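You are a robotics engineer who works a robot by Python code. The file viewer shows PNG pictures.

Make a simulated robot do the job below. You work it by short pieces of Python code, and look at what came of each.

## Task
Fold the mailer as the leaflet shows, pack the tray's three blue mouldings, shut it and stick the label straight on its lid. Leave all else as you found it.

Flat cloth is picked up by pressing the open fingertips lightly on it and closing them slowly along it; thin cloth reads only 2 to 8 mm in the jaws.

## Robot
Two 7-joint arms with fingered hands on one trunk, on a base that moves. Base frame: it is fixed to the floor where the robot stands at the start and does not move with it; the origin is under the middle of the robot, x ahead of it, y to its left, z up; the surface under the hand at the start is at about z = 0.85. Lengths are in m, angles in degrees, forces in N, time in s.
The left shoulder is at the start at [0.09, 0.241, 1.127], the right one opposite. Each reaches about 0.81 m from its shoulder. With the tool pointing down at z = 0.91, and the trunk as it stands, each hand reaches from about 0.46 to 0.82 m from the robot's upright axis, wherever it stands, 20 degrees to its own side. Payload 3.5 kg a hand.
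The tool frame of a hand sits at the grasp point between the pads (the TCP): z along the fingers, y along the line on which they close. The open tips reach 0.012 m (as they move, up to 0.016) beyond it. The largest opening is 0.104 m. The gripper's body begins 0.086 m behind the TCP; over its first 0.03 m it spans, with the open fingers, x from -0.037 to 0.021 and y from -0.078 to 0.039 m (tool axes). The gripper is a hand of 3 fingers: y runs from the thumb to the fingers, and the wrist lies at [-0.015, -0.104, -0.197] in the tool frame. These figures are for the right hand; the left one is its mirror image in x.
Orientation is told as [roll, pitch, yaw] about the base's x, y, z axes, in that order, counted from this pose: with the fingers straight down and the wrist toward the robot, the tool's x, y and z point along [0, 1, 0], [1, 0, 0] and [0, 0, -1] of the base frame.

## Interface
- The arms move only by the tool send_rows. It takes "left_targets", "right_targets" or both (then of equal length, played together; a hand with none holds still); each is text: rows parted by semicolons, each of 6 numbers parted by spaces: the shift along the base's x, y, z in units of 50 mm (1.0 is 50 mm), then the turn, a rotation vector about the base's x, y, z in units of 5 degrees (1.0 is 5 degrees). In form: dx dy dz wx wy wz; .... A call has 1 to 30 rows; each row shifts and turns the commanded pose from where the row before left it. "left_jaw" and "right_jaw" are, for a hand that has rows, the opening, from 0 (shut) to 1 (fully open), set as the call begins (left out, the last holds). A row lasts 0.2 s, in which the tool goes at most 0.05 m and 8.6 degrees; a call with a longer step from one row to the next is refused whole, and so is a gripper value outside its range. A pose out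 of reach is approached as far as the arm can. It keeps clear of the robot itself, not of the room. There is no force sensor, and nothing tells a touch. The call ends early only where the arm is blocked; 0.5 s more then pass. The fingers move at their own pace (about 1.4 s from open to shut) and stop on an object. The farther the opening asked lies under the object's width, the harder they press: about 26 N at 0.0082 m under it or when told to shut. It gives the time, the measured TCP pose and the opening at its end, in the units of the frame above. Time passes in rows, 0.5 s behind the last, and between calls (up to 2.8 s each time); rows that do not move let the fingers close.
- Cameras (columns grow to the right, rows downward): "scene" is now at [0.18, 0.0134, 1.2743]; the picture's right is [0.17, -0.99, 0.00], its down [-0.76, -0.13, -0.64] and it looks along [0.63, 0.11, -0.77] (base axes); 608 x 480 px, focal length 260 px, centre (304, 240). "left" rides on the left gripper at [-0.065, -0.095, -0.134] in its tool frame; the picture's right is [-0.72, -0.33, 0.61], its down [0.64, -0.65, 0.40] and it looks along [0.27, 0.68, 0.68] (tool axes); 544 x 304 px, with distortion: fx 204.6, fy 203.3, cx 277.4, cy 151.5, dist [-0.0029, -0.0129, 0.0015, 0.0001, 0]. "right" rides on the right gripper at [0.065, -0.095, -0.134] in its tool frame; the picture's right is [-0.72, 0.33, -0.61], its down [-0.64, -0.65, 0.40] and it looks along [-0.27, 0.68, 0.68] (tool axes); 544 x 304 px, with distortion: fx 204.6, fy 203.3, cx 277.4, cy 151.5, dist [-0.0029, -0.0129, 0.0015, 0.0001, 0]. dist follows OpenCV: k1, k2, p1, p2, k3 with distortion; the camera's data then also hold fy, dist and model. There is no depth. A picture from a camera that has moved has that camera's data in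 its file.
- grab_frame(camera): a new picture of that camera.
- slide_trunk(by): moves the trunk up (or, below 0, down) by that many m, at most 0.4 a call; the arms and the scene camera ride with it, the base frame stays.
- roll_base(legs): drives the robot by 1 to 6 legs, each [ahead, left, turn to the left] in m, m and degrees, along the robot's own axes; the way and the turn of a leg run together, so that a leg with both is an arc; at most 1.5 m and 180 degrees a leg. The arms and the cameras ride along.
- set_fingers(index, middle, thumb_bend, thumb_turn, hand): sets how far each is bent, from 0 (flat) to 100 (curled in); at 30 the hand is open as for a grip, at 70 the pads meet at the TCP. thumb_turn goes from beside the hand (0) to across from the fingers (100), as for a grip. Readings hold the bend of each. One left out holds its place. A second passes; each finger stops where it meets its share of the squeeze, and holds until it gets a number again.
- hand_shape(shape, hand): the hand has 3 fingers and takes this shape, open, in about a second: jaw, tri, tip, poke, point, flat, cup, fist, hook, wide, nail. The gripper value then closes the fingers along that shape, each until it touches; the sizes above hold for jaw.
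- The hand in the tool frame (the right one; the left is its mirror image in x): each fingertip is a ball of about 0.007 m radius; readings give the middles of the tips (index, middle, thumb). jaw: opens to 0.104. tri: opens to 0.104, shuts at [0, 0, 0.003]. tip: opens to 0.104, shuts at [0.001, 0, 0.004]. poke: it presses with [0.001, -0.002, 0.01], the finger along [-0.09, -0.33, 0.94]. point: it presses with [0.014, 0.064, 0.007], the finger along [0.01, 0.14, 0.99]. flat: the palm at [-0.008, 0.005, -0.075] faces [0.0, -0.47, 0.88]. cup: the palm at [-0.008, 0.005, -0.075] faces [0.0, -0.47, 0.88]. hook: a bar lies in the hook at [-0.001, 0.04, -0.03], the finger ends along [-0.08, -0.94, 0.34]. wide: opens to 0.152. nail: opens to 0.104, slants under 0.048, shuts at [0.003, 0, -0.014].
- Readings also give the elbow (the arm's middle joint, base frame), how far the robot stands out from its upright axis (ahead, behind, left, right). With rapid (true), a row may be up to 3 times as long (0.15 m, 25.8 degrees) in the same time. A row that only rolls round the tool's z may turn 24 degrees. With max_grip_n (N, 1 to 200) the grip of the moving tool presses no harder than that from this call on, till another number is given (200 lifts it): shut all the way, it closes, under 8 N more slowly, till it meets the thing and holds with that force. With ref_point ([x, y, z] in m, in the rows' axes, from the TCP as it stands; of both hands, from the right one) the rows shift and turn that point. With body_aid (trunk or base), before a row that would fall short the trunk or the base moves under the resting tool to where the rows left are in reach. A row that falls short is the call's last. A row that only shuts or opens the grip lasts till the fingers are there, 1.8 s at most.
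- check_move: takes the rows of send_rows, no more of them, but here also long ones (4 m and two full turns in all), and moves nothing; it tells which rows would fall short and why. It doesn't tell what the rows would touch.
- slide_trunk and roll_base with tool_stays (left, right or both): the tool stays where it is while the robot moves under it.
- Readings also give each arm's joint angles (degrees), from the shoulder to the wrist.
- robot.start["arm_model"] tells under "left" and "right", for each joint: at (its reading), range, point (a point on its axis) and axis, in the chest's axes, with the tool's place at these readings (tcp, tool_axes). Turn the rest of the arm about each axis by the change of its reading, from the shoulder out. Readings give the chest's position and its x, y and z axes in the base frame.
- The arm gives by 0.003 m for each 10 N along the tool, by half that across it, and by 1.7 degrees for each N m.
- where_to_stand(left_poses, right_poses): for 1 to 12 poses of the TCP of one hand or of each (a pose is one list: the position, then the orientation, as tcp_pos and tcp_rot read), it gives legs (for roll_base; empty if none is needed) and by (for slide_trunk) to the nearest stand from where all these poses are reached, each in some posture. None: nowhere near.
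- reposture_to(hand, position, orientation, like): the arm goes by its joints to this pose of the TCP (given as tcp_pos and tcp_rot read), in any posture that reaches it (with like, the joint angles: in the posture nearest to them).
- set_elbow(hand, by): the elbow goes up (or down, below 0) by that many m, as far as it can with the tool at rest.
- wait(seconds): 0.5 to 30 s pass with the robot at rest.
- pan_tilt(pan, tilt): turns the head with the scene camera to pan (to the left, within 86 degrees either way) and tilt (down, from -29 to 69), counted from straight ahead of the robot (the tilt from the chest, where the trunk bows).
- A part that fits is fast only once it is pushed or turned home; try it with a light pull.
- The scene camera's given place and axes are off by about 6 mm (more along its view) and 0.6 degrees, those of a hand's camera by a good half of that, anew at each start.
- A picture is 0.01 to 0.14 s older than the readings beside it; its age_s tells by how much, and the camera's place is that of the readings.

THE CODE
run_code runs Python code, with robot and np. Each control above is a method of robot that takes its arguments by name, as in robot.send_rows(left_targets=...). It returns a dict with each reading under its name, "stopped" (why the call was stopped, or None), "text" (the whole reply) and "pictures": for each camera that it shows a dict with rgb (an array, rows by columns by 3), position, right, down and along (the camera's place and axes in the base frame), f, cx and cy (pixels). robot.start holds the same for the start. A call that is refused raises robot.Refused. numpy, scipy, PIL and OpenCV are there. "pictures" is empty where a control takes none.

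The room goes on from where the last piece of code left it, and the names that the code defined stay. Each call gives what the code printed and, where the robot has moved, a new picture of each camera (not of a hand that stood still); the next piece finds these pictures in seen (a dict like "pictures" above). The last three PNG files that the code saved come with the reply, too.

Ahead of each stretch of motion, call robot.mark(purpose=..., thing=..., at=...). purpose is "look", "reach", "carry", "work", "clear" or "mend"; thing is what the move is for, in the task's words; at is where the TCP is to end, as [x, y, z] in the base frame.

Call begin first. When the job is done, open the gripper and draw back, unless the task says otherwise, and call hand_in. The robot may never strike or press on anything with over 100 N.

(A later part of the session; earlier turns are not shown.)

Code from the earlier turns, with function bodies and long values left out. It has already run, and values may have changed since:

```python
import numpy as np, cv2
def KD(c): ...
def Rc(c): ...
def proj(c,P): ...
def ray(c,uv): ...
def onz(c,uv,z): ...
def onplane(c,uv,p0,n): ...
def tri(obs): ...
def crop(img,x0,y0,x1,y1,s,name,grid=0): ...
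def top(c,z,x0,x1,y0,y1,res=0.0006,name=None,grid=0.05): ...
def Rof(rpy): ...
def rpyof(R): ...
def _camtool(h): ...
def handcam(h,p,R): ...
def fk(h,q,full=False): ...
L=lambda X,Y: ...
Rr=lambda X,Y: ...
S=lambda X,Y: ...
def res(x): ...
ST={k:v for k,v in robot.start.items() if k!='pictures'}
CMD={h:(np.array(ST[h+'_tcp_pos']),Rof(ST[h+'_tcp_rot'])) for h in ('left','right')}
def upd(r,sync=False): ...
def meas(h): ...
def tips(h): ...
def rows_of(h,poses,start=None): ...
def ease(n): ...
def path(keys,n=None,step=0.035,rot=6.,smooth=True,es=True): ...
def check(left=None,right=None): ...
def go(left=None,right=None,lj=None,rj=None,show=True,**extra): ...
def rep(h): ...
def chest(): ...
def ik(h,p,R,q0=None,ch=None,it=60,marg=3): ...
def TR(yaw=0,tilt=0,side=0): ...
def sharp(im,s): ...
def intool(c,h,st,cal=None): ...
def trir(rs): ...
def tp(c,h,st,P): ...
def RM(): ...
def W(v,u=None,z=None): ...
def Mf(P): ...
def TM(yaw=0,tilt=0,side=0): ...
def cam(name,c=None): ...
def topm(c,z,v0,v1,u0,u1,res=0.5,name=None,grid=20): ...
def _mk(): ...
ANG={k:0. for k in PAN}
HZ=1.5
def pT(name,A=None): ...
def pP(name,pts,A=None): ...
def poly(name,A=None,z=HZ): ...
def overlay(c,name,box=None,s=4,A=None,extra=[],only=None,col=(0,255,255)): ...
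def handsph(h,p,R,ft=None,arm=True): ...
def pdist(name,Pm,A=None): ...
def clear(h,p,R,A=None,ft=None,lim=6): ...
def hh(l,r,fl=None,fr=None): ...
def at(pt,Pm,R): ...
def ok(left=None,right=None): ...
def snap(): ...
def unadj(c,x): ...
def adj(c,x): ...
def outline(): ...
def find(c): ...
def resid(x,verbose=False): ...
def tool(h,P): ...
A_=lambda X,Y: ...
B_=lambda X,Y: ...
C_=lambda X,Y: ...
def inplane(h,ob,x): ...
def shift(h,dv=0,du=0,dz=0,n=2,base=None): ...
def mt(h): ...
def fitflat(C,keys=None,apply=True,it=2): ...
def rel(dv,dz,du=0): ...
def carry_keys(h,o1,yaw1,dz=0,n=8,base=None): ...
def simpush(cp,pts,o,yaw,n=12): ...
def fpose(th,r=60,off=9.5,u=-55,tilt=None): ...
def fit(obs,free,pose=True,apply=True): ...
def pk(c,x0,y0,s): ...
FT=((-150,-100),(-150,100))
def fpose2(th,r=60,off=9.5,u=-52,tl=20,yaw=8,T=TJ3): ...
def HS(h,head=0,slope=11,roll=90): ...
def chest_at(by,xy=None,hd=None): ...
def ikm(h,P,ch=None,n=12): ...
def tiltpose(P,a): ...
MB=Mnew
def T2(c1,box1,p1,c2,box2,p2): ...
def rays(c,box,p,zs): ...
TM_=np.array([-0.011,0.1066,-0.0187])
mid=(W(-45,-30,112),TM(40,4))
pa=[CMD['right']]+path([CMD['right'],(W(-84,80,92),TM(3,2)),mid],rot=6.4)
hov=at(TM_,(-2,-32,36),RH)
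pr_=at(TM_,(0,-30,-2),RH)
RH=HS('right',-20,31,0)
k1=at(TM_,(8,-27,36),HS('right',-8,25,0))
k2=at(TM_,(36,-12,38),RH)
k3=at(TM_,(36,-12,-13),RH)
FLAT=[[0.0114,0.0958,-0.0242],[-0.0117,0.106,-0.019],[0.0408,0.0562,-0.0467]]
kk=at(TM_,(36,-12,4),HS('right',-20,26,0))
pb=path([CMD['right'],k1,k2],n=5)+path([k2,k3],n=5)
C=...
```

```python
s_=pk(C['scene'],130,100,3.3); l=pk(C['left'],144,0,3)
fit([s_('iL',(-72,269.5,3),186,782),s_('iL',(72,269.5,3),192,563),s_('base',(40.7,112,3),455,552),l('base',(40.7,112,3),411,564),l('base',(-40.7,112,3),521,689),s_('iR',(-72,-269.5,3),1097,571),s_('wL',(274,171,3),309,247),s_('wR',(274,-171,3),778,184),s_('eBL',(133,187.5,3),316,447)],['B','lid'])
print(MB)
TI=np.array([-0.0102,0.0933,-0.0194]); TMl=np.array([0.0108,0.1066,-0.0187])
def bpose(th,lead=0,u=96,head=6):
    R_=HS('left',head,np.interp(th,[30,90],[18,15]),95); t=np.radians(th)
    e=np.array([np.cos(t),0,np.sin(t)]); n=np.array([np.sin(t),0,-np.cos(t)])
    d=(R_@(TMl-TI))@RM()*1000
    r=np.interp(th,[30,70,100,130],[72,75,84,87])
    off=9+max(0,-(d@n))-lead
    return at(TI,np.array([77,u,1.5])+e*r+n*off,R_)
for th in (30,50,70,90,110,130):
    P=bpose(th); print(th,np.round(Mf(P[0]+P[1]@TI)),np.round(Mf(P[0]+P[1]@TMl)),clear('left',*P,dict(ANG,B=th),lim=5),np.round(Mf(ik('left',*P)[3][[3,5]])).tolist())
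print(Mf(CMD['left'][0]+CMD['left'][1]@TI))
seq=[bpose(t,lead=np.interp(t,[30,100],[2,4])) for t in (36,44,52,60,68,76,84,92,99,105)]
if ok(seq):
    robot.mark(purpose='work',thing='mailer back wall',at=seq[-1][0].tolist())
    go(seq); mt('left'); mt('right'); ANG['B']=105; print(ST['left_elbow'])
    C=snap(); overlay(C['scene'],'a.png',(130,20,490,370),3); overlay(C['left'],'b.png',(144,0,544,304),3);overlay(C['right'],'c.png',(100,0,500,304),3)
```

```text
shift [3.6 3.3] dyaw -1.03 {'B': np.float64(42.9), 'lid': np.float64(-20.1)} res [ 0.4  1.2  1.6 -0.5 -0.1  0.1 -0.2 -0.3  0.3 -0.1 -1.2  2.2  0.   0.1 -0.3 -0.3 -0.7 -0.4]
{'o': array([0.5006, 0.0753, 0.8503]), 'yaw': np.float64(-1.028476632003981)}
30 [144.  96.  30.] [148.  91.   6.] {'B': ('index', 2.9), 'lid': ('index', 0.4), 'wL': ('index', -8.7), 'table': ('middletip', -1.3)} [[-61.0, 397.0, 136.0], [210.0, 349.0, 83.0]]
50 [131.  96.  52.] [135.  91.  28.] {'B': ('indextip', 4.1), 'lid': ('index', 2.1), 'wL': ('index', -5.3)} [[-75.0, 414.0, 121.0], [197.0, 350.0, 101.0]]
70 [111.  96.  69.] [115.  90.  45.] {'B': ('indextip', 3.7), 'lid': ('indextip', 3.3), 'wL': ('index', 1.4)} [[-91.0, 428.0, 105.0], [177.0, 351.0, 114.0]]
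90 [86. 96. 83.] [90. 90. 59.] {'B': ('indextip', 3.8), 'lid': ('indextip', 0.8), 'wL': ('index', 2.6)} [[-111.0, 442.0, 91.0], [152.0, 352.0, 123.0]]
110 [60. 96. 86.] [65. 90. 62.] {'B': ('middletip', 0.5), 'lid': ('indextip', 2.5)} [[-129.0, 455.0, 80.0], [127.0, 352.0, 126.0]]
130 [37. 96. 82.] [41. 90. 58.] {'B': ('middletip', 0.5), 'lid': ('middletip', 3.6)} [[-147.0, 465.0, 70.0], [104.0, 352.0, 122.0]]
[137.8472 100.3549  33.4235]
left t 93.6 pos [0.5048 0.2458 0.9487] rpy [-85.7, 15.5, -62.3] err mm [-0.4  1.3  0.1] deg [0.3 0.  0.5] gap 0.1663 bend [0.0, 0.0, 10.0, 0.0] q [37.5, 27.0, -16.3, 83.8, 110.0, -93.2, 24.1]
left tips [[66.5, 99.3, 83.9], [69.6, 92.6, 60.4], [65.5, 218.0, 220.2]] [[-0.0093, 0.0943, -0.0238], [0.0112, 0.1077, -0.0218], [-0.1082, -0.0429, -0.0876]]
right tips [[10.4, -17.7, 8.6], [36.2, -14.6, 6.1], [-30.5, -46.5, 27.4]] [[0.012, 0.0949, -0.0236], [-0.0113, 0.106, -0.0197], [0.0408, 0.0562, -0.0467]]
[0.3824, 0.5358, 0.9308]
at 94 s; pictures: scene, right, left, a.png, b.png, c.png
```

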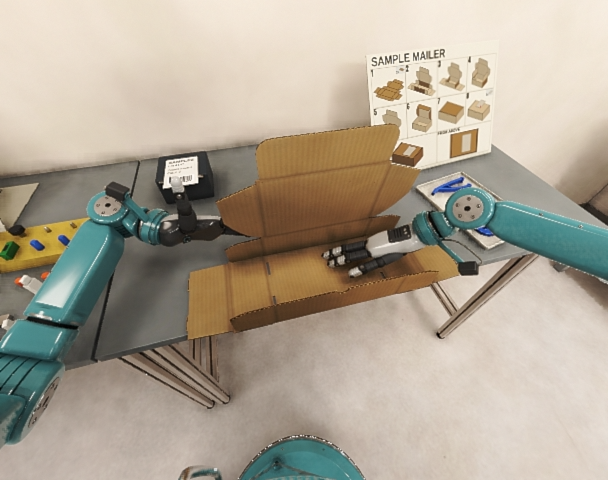

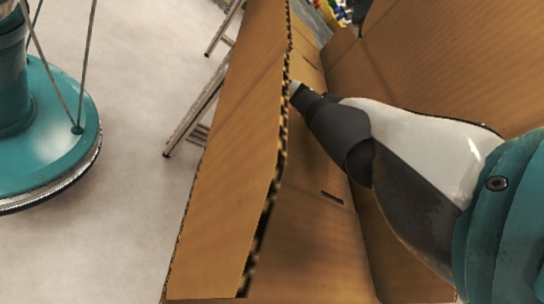

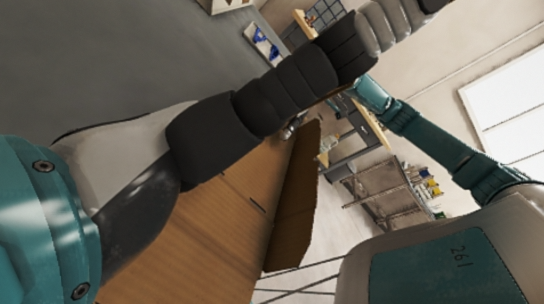

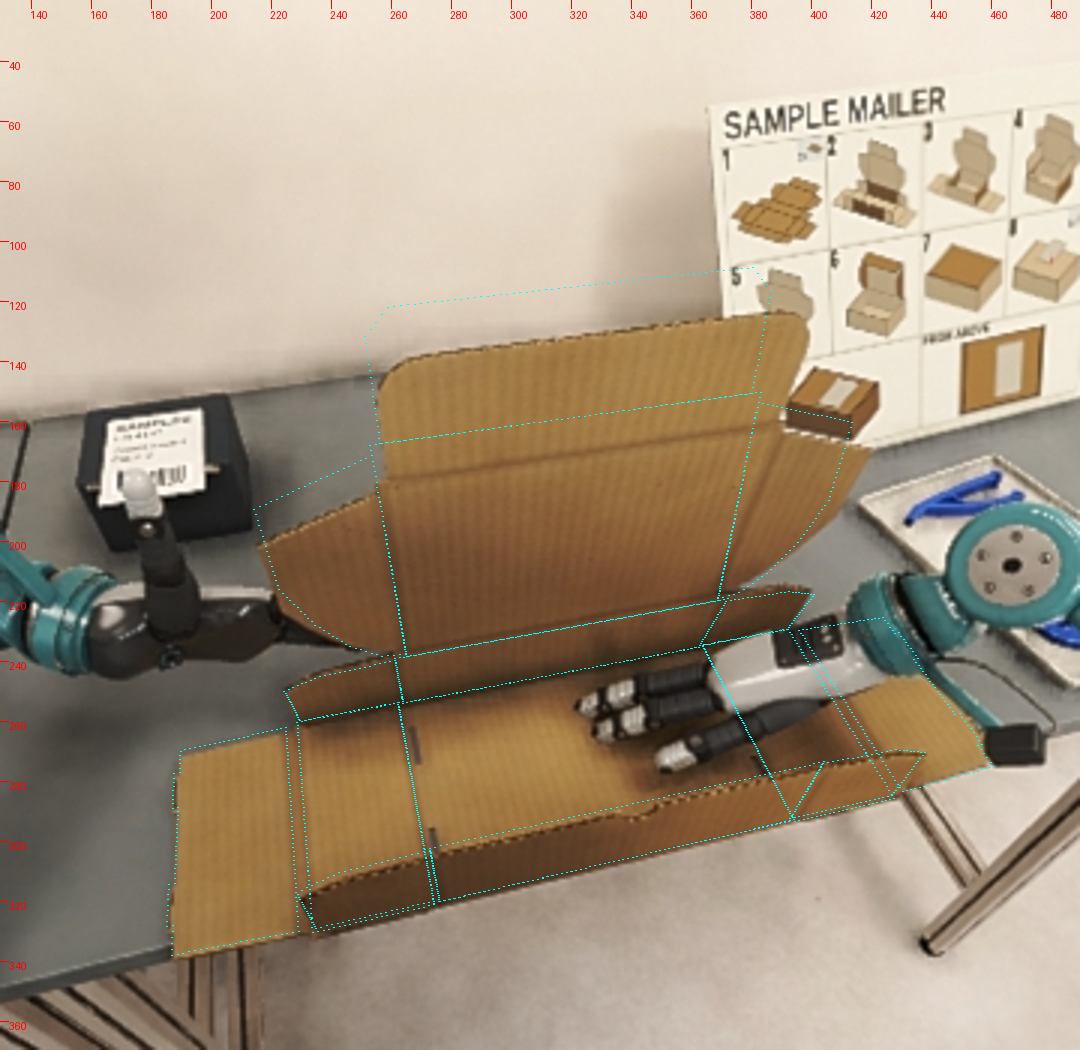

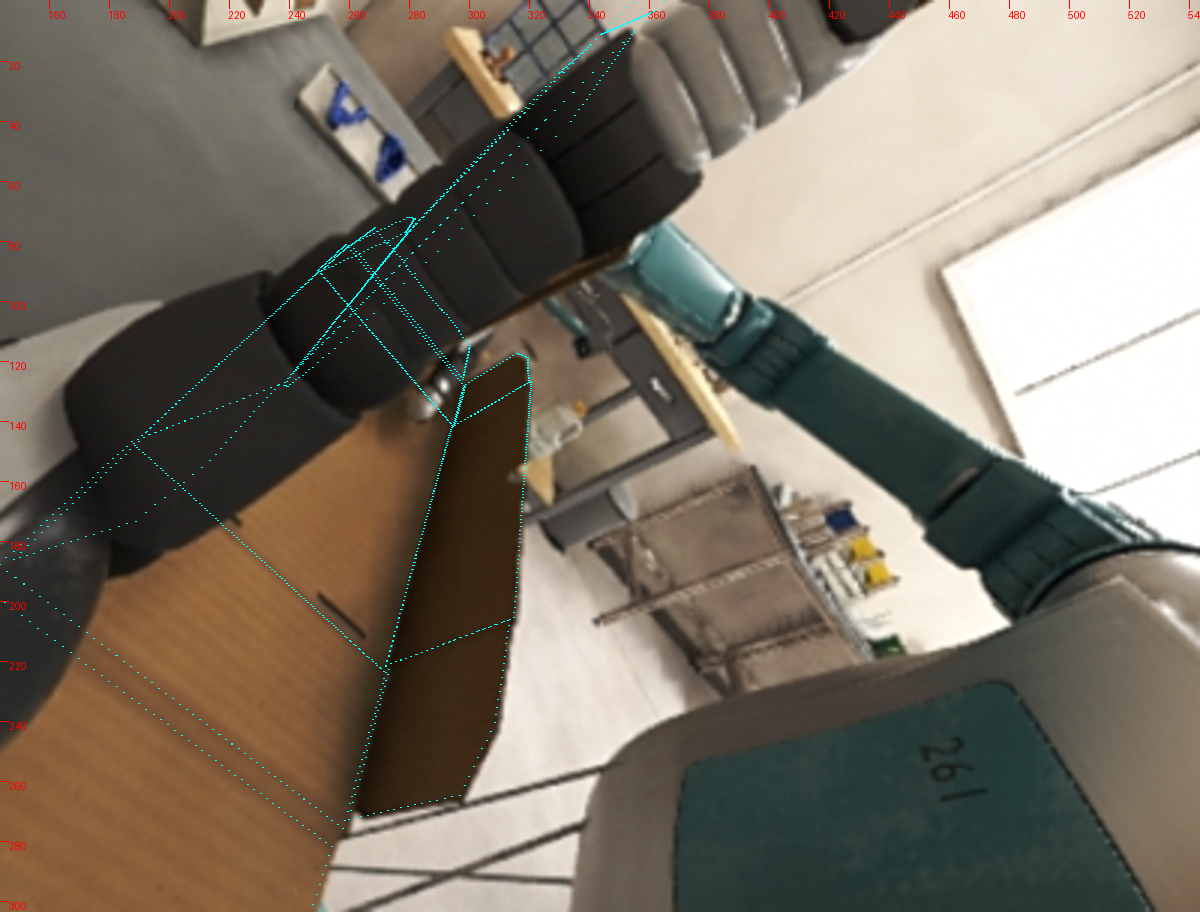

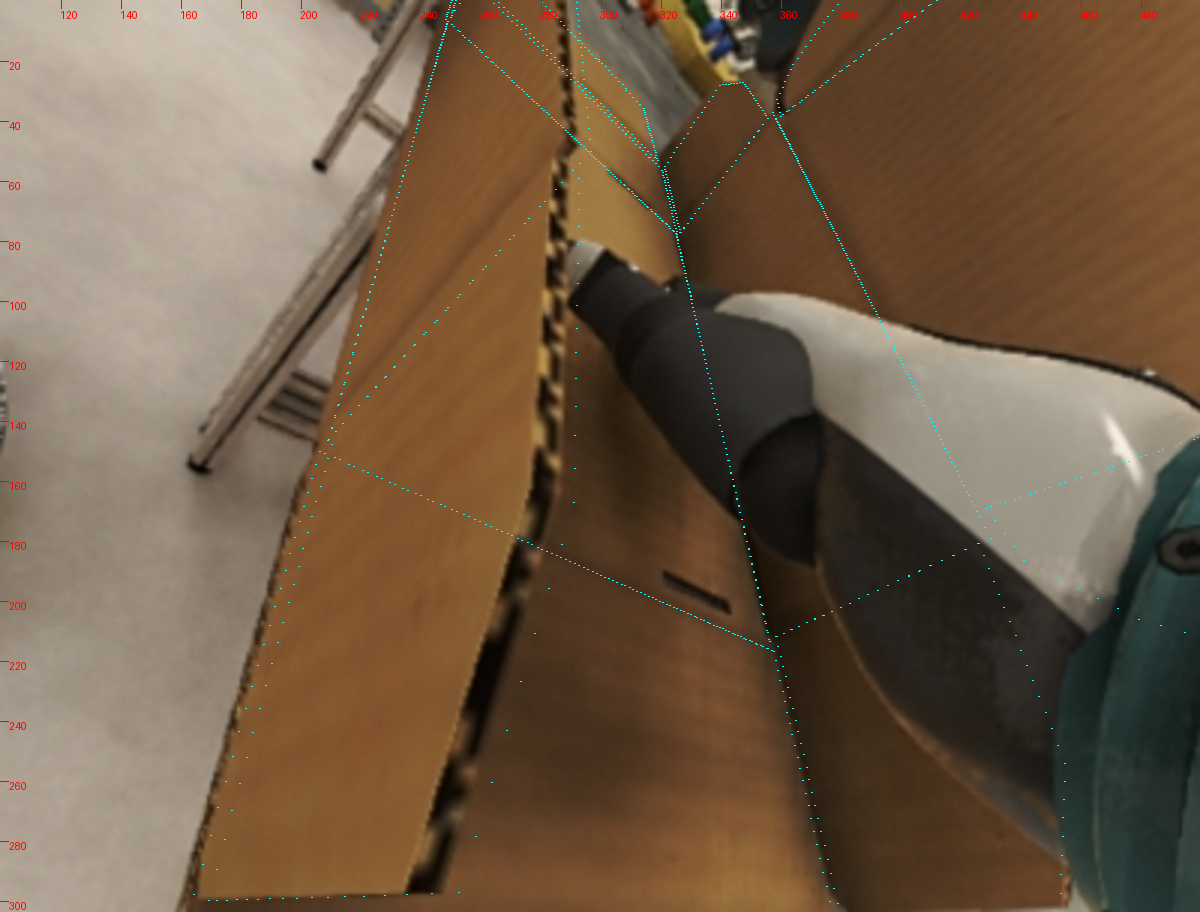

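```python
s_=pk(C['scene'],130,20,3); r_=pk(C['right'],100,0,3)
fit([s_('iL',(-72,269.5,3),172,956),s_('iL',(72,269.5,3),181,751),s_('base',(40.7,112,3),415,745),r_('base',(40.7,-112,3),697,592),s_('iR',(-72,-269.5,3),993,766),s_('wL',(274,171,3),257,546),s_('wR',(274,-171,3),870,449),s_('eBL',(133,187.5,3),284,691),r_('eBL',(133,187.5,3),722,85),r_('B',(151,108,3),782,117),s_('lid',((301,-100,3),(301,100,3)),600,448),s_('tuck',((367,-80),(367,80)),600,334)],['B','lid','tuck'])
rep('right')
seq=[bpose(t,lead=3.5) for t in (111,117,123,127,129)]
if ok(seq):
    go(seq); mt('left'); mt('right'); rep('right'); ANG['B']=129; print(ST['left_elbow'])
    C=snap(); overlay(C['scene'],'a.png',(130,120,490,400),3); overlay(C['left'],'b.png',(144,0,544,304),3);overlay(C['right'],'c.png',(100,0,500,304),3)
```

```text
shift [-1.8  0.5] dyaw 0.05 {'B': np.float64(100.7), 'lid': np.float64(-2.6), 'tuck': np.float64(-0.5)} res [-0.9  0.7 -0.9  0.5 -0.6 -0.3  0.8  1.2  0.8  0.5 -1.  -1.4  1.5 -0.5 -0.4 -0.4 -0.3 -0.1 -0.8  0.8  1.1  0. ]
right t 93.6 pos [ 0.4903 -0.0333  0.8265] rpy [-0.9, -5.5, 69.7] err mm [ 3.9  2.4 11.6] deg [ 3.  -2.1 -0.4] gap 0.096 bend [1.0, 0.0, 70.0, 0.0] q [72.7, 49.9, -80.2, 95.6, 104.7, -49.9, -53.7]
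left t 95.1 pos [0.4772 0.2451 0.9439] rpy [-85.5, 15.1, -61.8] err mm [ 0.2 -0.4  0.4] deg [ 0.  -0.3  0.9] gap 0.1652 bend [1.0, 0.0, 9.0, 0.0] q [31.5, 28.2, -15.2, 91.8, 109.9, -90.4, 25.6]
left tips [[38.8, 97.3, 81.5], [49.5, 90.2, 57.1], [38.7, 217.3, 215.6]] [[-0.011, 0.0932, -0.0213], [0.01, 0.1106, -0.0255], [-0.1082, -0.0429, -0.0876]]
right tips [[12.2, -16.8, 10.9], [36.8, -14.1, 6.1], [-29.0, -47.1, 27.3]] [[0.0122, 0.0966, -0.0259], [-0.0101, 0.1067, -0.0197], [0.0408, 0.0562, -0.0467]]
right t 95.1 pos [ 0.4902 -0.0334  0.8264] rpy [-1.0, -5.5, 69.8] err mm [ 3.8  2.3 11.5] deg [ 3.  -2.1 -0.3] gap 0.096 bend [1.0, 0.0, 70.0, 0.0] q [72.7, 49.9, -80.2, 95.6, 104.7, -49.8, -53.9]
[0.3589, 0.5509, 0.9174]
at 95 s; pictures: scene, left, a.png, b.png, c.png
```

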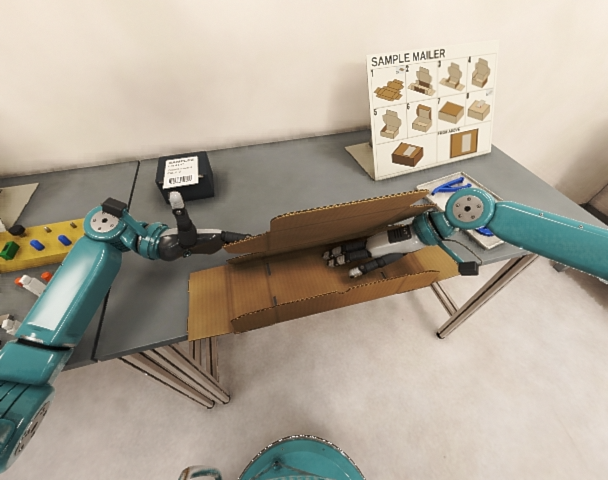

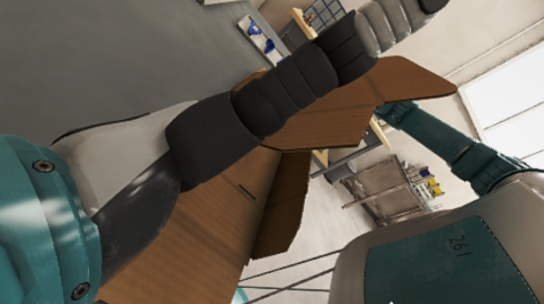

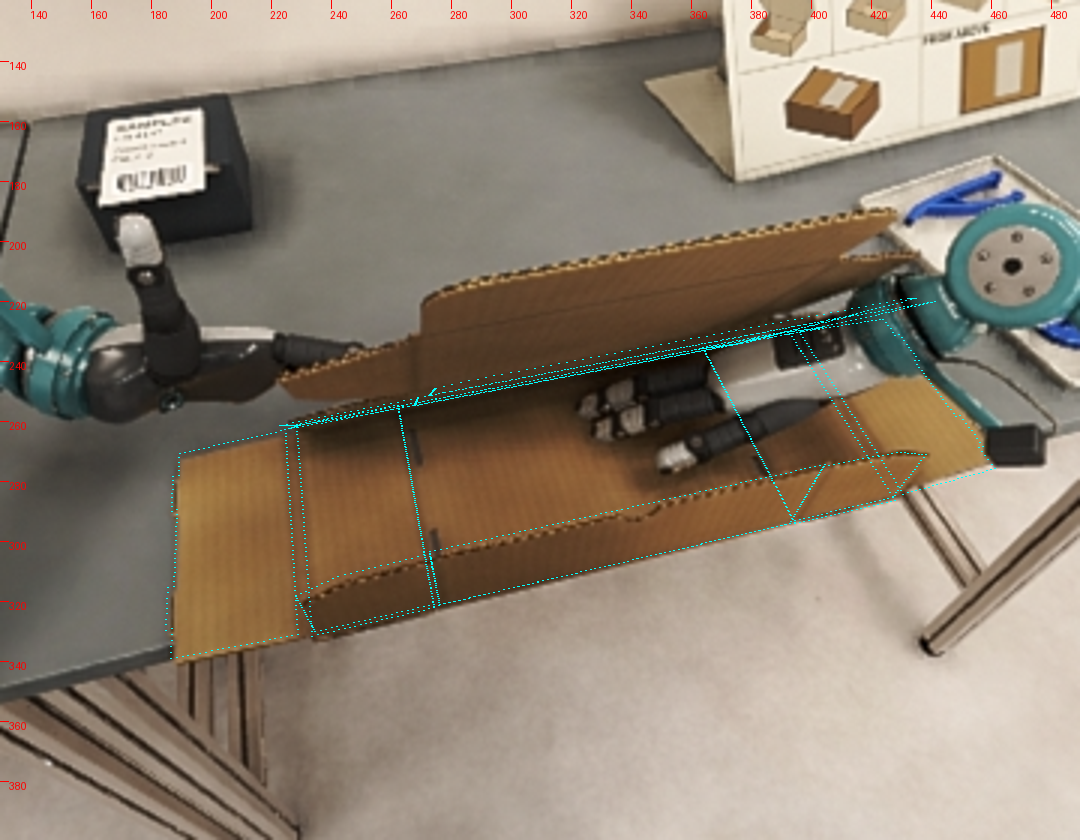

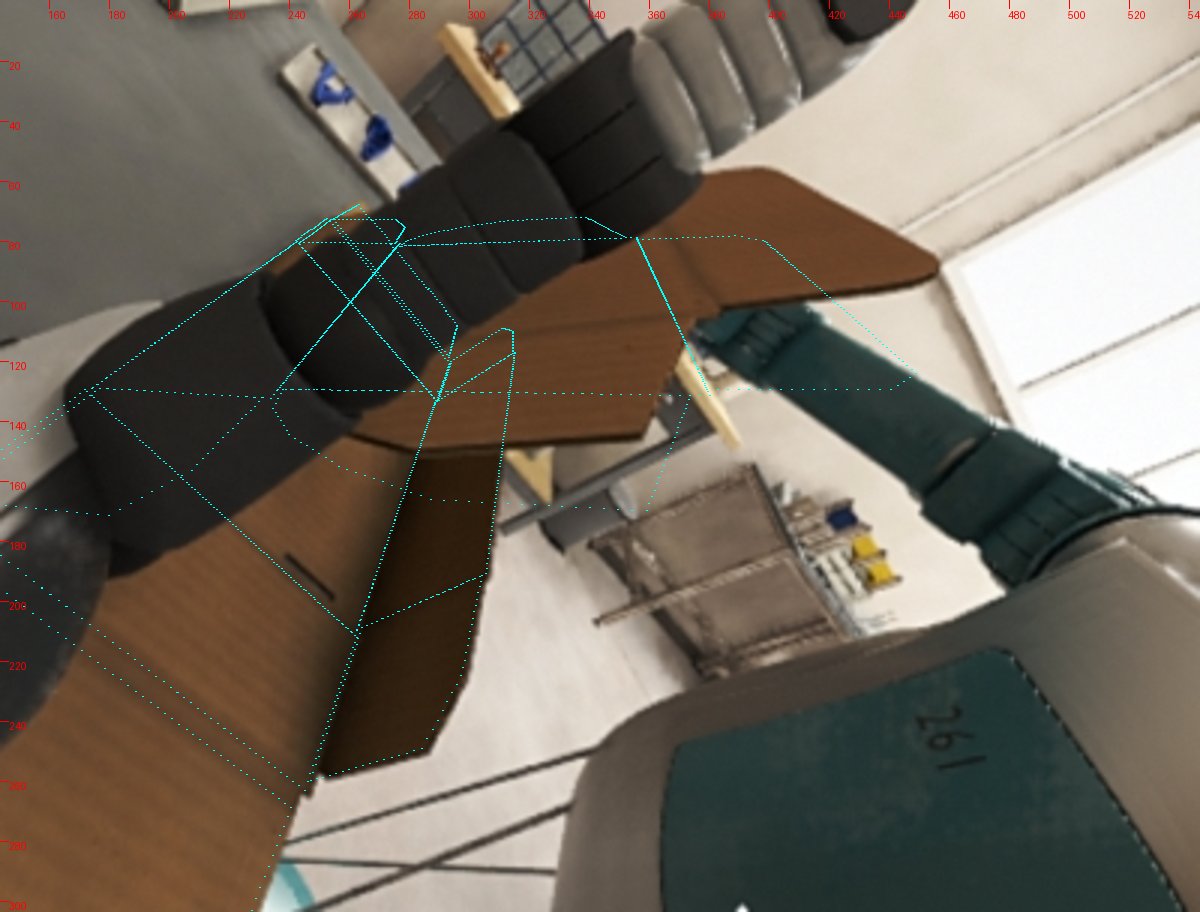

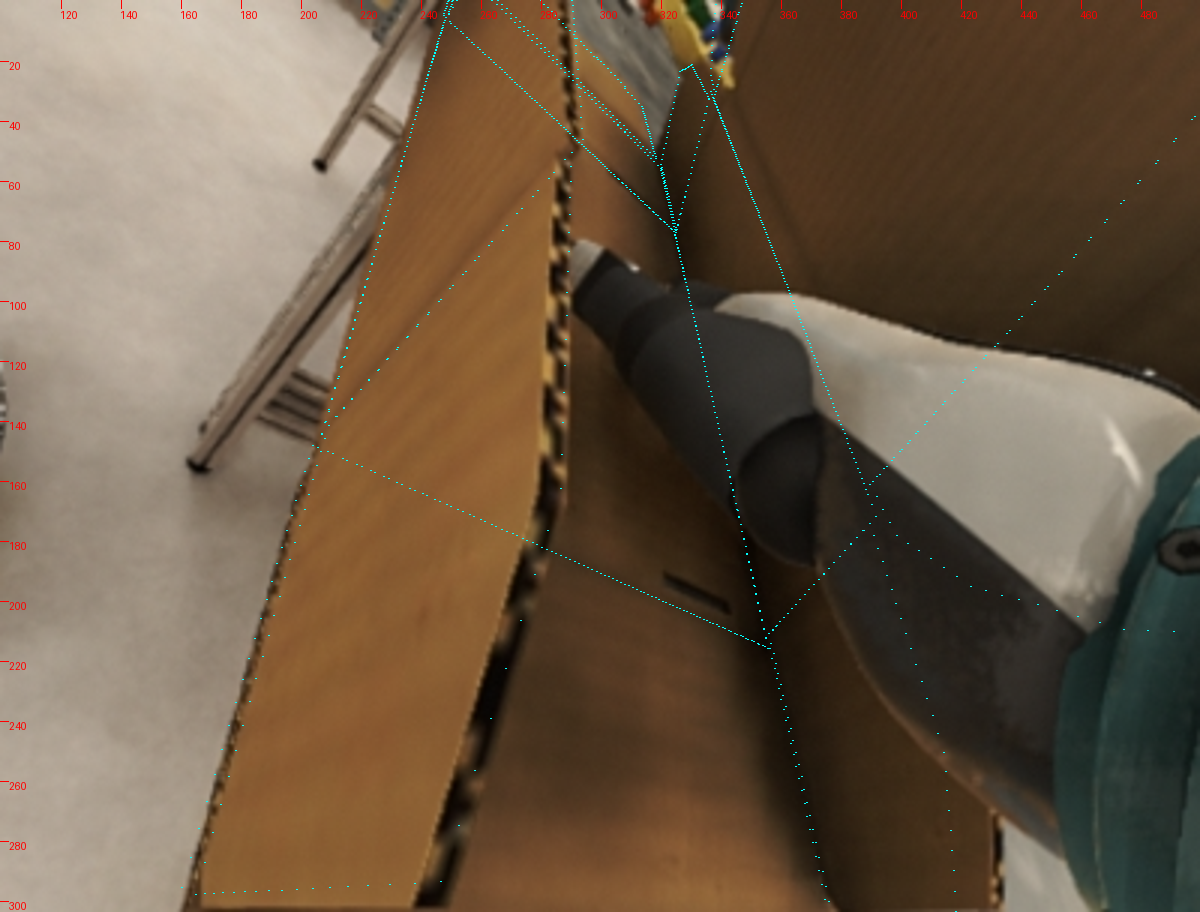

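```python
s_=pk(C['scene'],130,120,3); r_=pk(C['right'],100,0,3); l=pk(C['left'],144,0,3)
BT=((151,-100,3),(151,100,3))
fit([s_('iL',(-72,269.5,3),173,662),s_('iL',(72,269.5,3),181,454),s_('base',(40.7,112,3),417,448),r_('base',(40.7,-112,3),696,591),l('base',(-40.7,112,3),310,577),s_('iR',(-72,-269.5,3),995,467),
 r_('B',BT,760,178),r_('B',BT,800,250),s_('eBL',(133,187.5,3),287,420),l('wL',(274,171,1.5),643,437),l('tuck',(361,96),940,266),s_('tuck',((367,-80),(367,80)),660,252)],['B','lid','tuck'])
overlay(C['right'],'c.png',(300,0,420,120),8,only=['B','eBL'])
print(pdist('B',Mf(tips('left'))),pdist('lid',Mf(tips('left'))))
```

```text
shift [-1.4 -0.5] dyaw 0.07 {'B': np.float64(120.7), 'lid': np.float64(0.3), 'tuck': np.float64(-7.2)} res [-0.9 -0.4 -0.7  0.1 -0.9 -0.8  0.3  1.7 -0.3 -0.2  0.7  0.5 -1.3  0.7  0.2  0.1  4.9 -0.  -0.   1.  -2.2]
[ 15.6032   4.4515 181.7973] [  7.8123  13.6533 134.8096]
at 95 s; pictures: c.png
```

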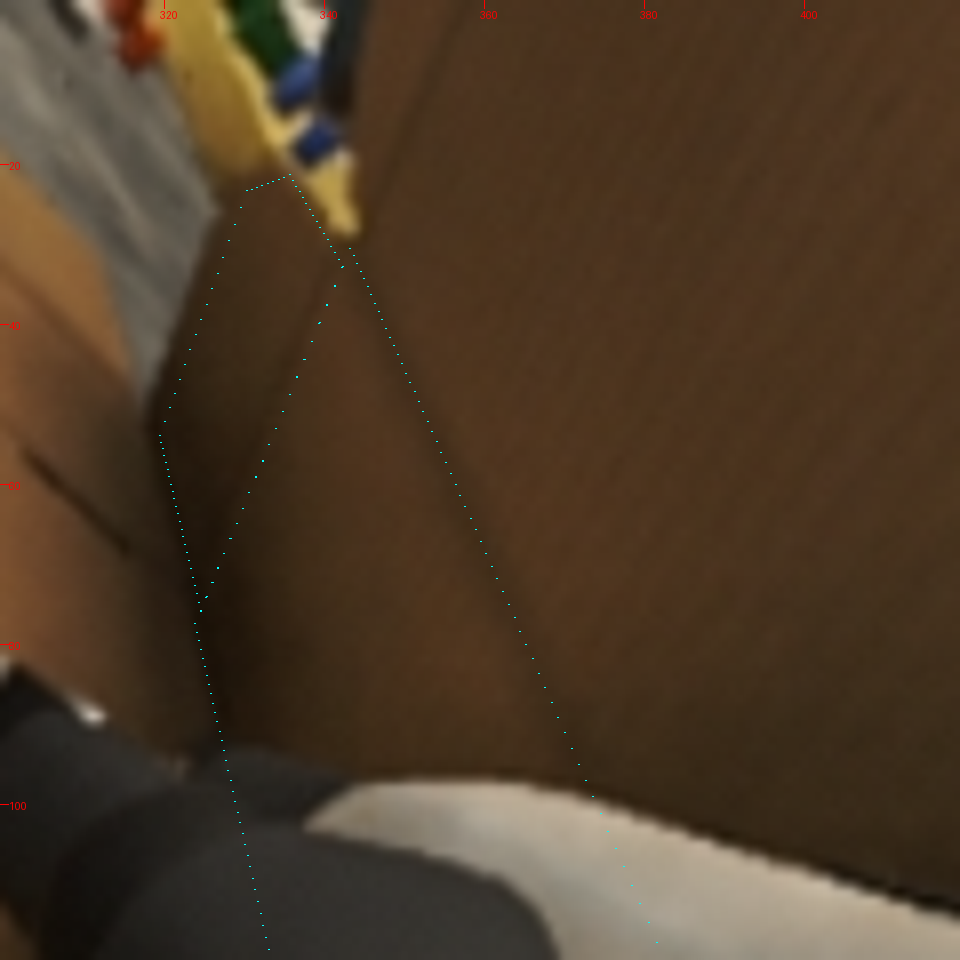

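```python
seq=[bpose(t,lead=3.5) for t in (134,138,139)]
if ok(seq):
    go(seq); mt('left'); ANG['B']=129; print(ST['left_elbow'])
    Cb=snap(); overlay(Cb['right'],'c.png',(300,0,420,120),8,only=['B','eBL'])
    go([bpose(t,lead=0) for t in (130,118,104,90,80,74)]); ANG['B']=89; ANG['lid']=0; ANG['tuck']=0
    C=snap(); overlay(C['scene'],'a.png',(130,60,490,400),3); overlay(C['right'],'b.png',(100,0,500,304),3)
```

```text
left t 96.1 pos [0.467  0.2457 0.9399] rpy [-85.3, 14.5, -61.5] err mm [2.4 0.5 2.1] deg [-0.4 -0.8  1.1] gap 0.1653 bend [1.0, 0.0, 9.0, 0.0] q [29.0, 28.5, -14.7, 94.2, 109.6, -89.2, 25.2]
left tips [[30.5, 98.4, 78.6], [41.8, 90.0, 55.9], [29.0, 219.4, 211.7]] [[-0.011, 0.0932, -0.0213], [0.0081, 0.1113, -0.0255], [-0.1082, -0.0429, -0.0876]]
[0.3475, 0.5548, 0.9156]
left t 98.5 pos [0.5455 0.2429 0.9379] rpy [-85.1, 15.9, -62.4] err mm [-0.8 -0.8  1.1] deg [ 0.1 -0.2  0.1] gap 0.1653 bend [1.0, 0.0, 9.0, 0.0] q [46.0, 24.0, -18.8, 67.8, 108.1, -97.2, 17.0]
at 99 s; pictures: scene, left, c.png, a.png, b.png
```

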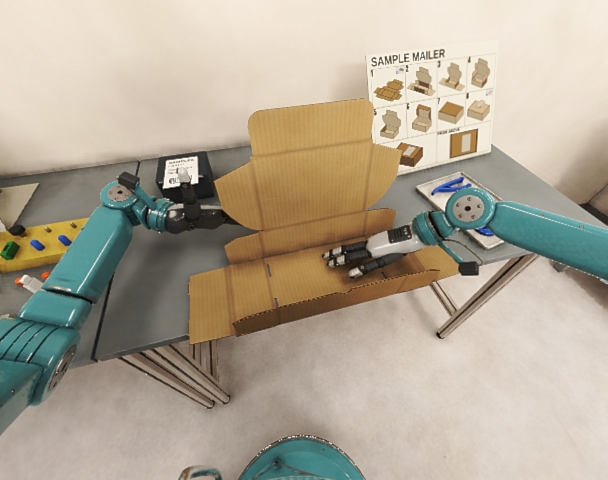

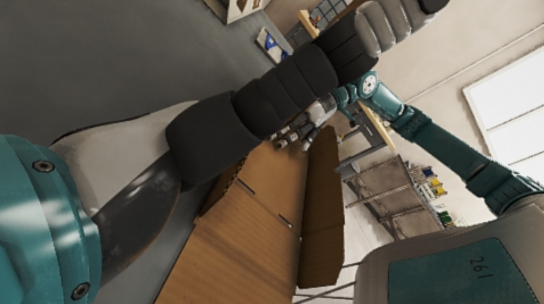

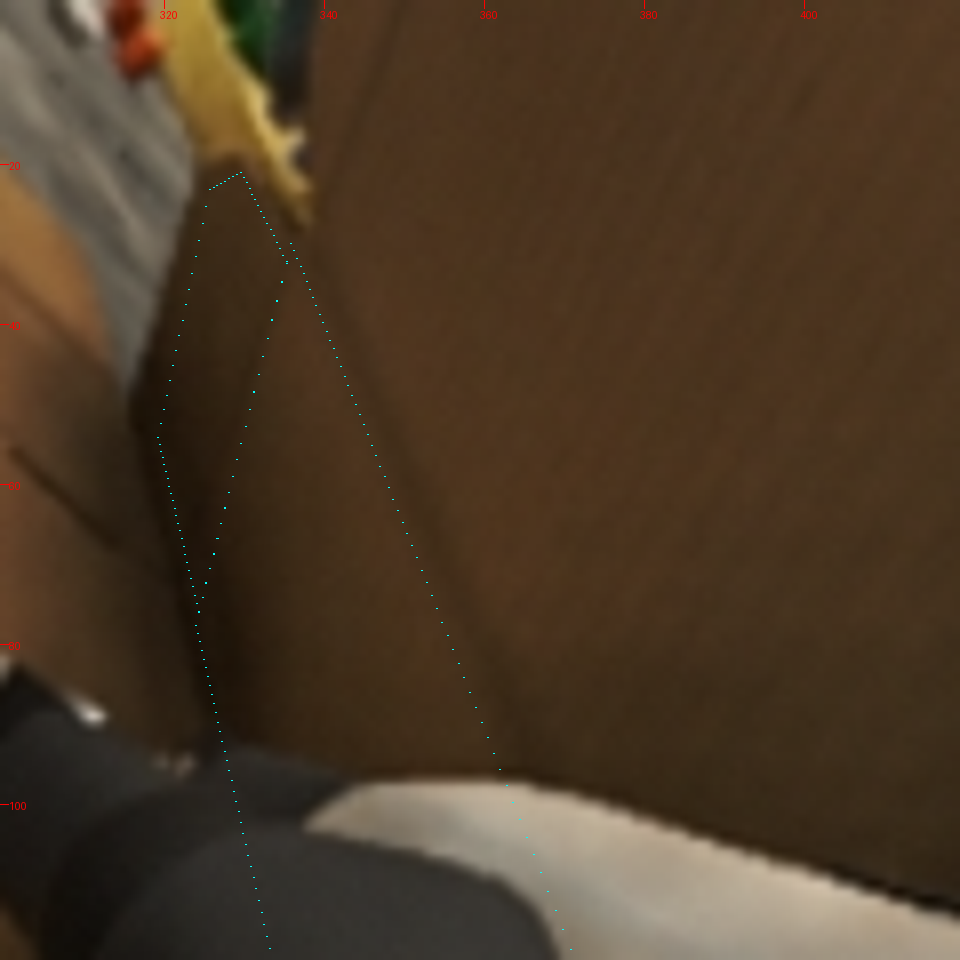

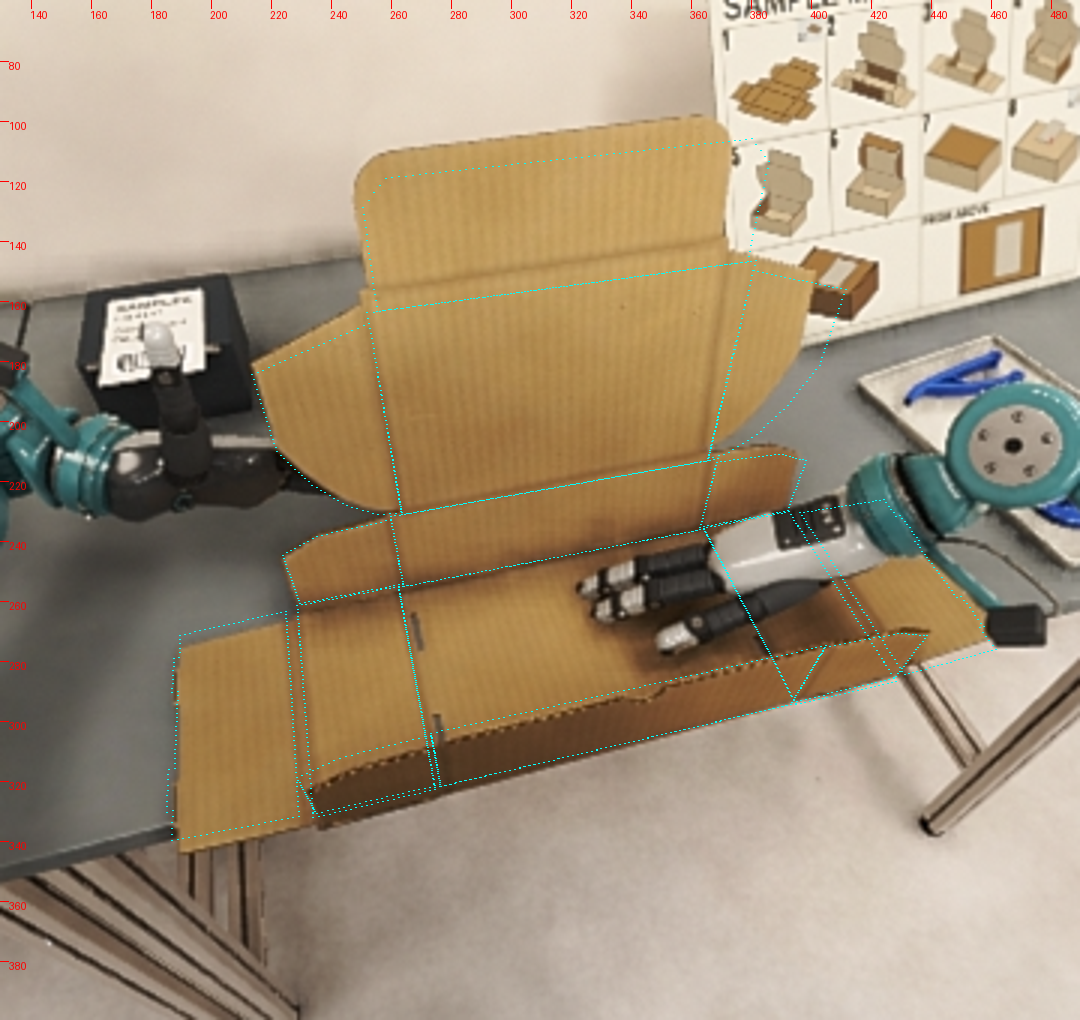

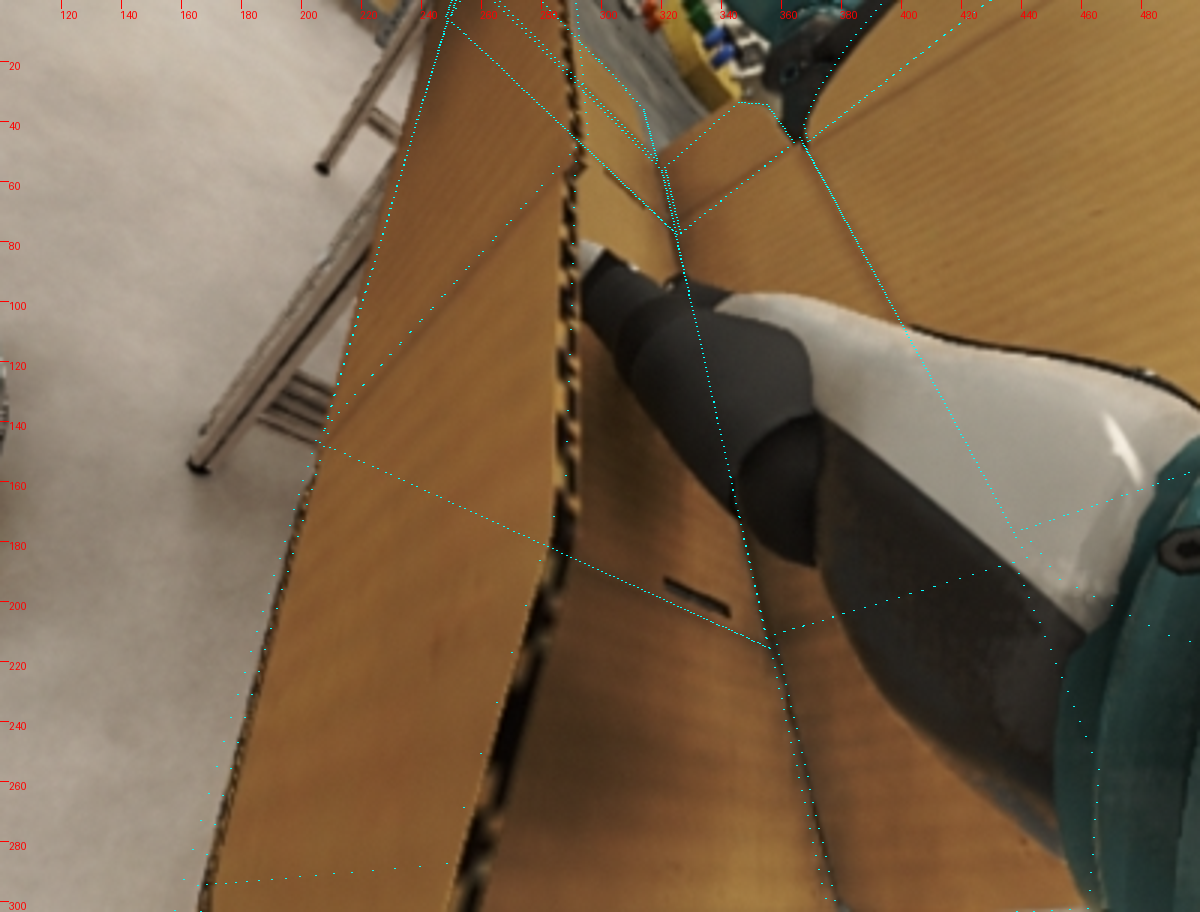

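```python
s_=pk(C['scene'],130,60,3); r_=pk(C['right'],100,0,3)
overlay(C['left'],'c.png',(144,0,444,304),3.4)
fit([s_('iL',(-72,269.5,3),180,853),s_('iL',(72,269.5,3),181,648),s_('base',(40.7,112,3),418,631),r_('base',(40.7,-112,3),697,597),s_('iR',(-72,-269.5,3),988,642),r_('base',(40.7,112,3),626,191),
 r_('B',(151.5,107,3),810,143),r_('B',BT,880,275),s_('B',BT,560,483),s_('eBL',(133,187.5,3),282,561),s_('wL',(274,171,3),251,362),s_('wR',(274,-171,3),816,269),s_('lid',((301,-100,3),(301,100,3)),550,266),s_('tuck',((367,-80),(367,80)),550,132),
 r_('F',FT,570,250),r_('F',FT,560,480),s_('F',FT,520,722),s_('F',FT,760,663),s_('F',((-77,-100,0),(-77,100,0)),600,750)],['B','lid','tuck','F','wR'])
print(MB); overlay(C['scene'],'a.png',(130,60,490,400),3); overlay(C['left'],'c.png',(144,0,444,304),3.4)
```

```text
shift [-2.6 -1.7] dyaw 1.24 {'B': np.float64(84.0), 'lid': np.float64(-2.7), 'tuck': np.float64(-8.0), 'F': np.float64(84.3), 'wR': np.float64(-7.8)} res [-1.4  0.1 -0.7 -1.3 -0.5  0.   1.   0.1  3.2  0.4  0.7 -0.2 -2.   0.5  1.1  0.5  0.2 -0.6 -0.  -0.6  0.3 -0.7  0.6  0.   3.9 -2.4  2.6  2.4  1.9]
{'o': array([0.4947, 0.0738, 0.8503]), 'yaw': np.float64(0.3287164698709715)}
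at 99 s; pictures: a.png, c.png
```

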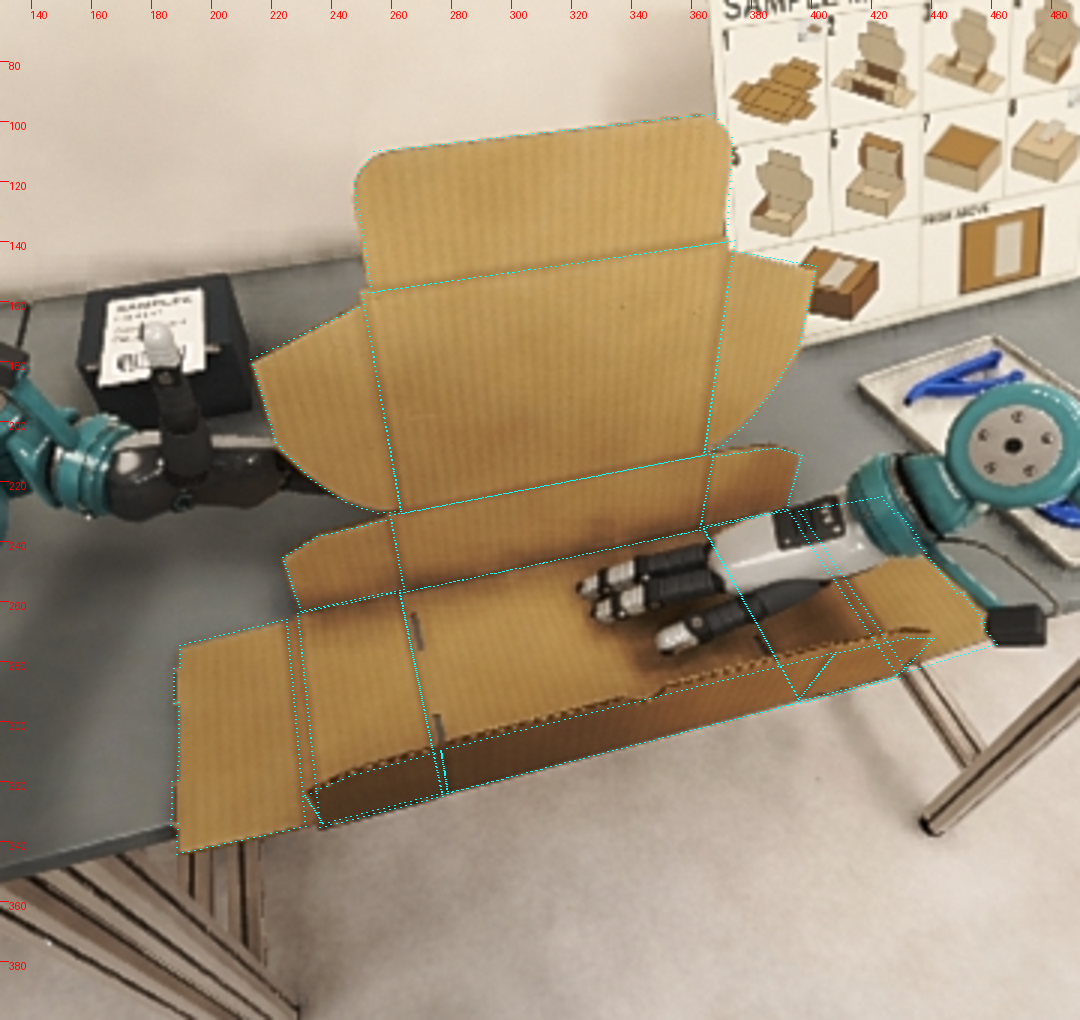

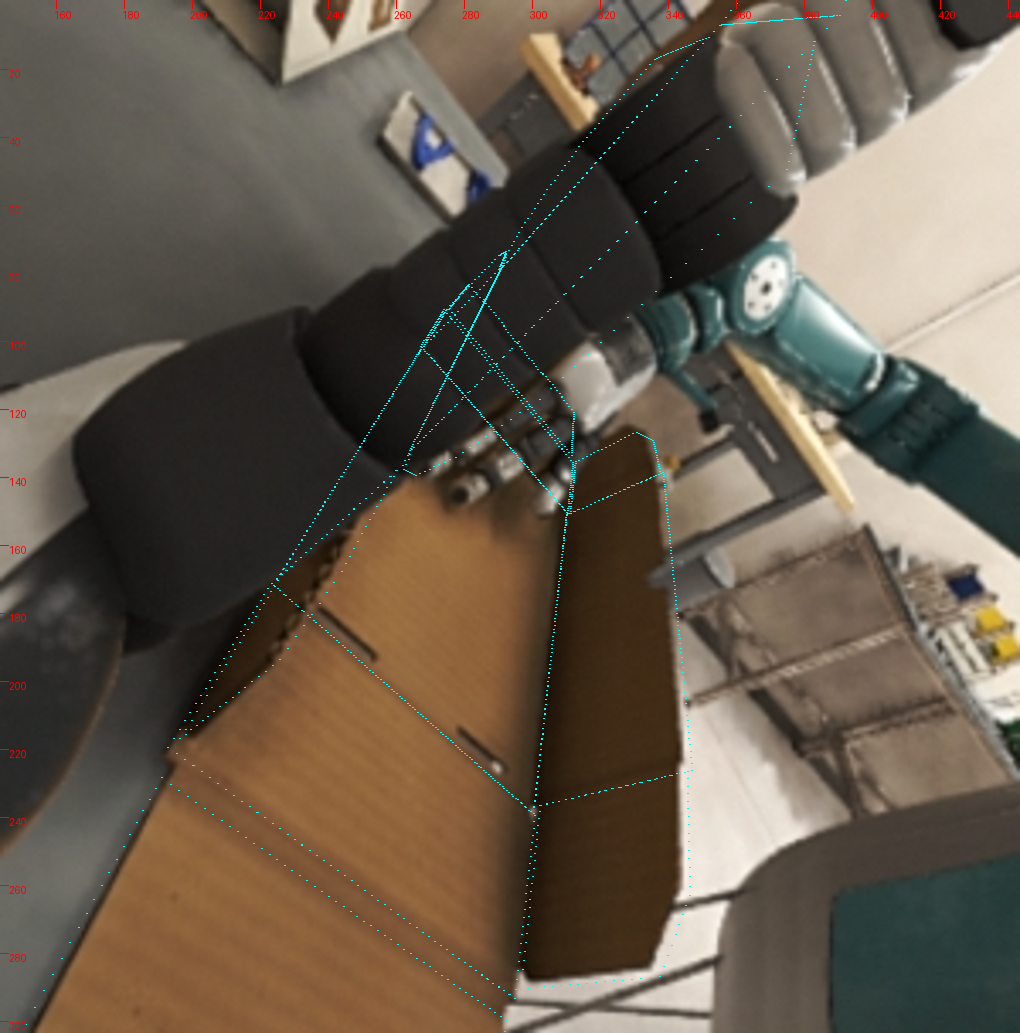

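```python
ANG['F']=88
def earpt(name,phi,r=58,hgt=26,off=9):
    A=dict(ANG); A[name]=phi; sv=-1 if name[1]=='F' else 1; s=1 if name[2]=='L' else -1
    return pP(name,[(sv*(77+hgt),s*(114.5+r),HZ-off)],A)[0]
def epose(h,name,phi,R_,T,**k): return at(T,earpt(name,phi,**k),R_)
RE=HS('left',2,28,92)
CMD['left']=meas('left')
k0=epose('left','eBL',-12,RE,TMl)
seq=path([CMD['left'],at(TMl,(112,140,42),HS('left',4,22,94)),k0],n=5)+[epose('left','eBL',p,RE,TMl) for p in (2,18,35,52,69,86,102,116,126,131)]
for p in (0,35,69,102,131):
    P=epose('left','eBL',p,RE,TMl); print(p,np.round(earpt('eBL',p)),clear('left',*P,dict(ANG,eBL=p),lim=6),np.round(Mf(ik('left',*P)[3][[3,5]])).tolist())
if ok(seq):
    robot.mark(purpose='work',thing='mailer rear left ear',at=seq[-1][0].tolist())
    go(seq); mt('left'); ANG['eBL']=128; Cb=snap()
    go([epose('left','eBL',p,RE,TMl) for p in (118,100,84,72)]); ANG['eBL']=90; C=snap(); print(ST['left_elbow'])
    overlay(Cb['scene'],'a.png',(200,190,340,340),7,A=dict(ANG,eBL=128),only=['base','eBL','B']); overlay(C['scene'],'b.png',(200,190,340,340),7,only=['base','eBL','B'])
    overlay(C['left'],'c.png',(144,60,444,304),3.4,only=['base','eBL','B'])
```

```text
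0 [ 89. 172.  26.] {'eBL': ('indextip', -6.4)} [[-123.0, 520.0, 99.0], [132.0, 416.0, 150.0]]
35 [ 54. 167.  30.] {'eBL': ('indextip', -4.6)} [[-146.0, 535.0, 92.0], [97.0, 411.0, 154.0]]
69 [ 29. 144.  33.] {'eBL': ('indextip', -1.0)} [[-156.0, 532.0, 84.0], [72.0, 387.0, 157.0]]
102 [ 21. 111.  33.] {'eBL': ('middletip', 1.1)} [[-150.0, 515.0, 76.0], [65.0, 355.0, 157.0]]
131 [30. 83. 33.] {'eBL': ('middletip', 0.4)} [[-136.0, 492.0, 73.0], [74.0, 327.0, 156.0]]
left t 102.0 pos [0.4541 0.2233 0.9306] rpy [-75.5, 24.3, -55.0] err mm [ 1.   0.3 -1.2] deg [-0.   0.1  0.1] gap 0.1653 bend [1.0, 1.0, 8.0, 0.0] q [30.8, 31.6, -20.3, 104.4, 98.6, -84.5, 39.0]
left tips [[27.0, 84.7, 56.5], [30.2, 84.7, 32.2], [14.6, 172.5, 214.0]] [[-0.011, 0.0932, -0.0213], [0.0104, 0.1048, -0.0185], [-0.1084, -0.0439, -0.0876]]
left t 103.3 pos [0.4517 0.2799 0.9318] rpy [-75.5, 24.2, -55.0] err mm [ 1.6 -0.8 -0.3] deg [-0.1  0.   0.1] gap 0.1653 bend [1.0, 0.0, 8.0, 0.0] q [25.6, 38.4, -13.8, 105.8, 104.9, -87.3, 34.8]
[0.3369, 0.6032, 0.935]
at 103 s; pictures: scene, left, a.png, b.png, c.png
```

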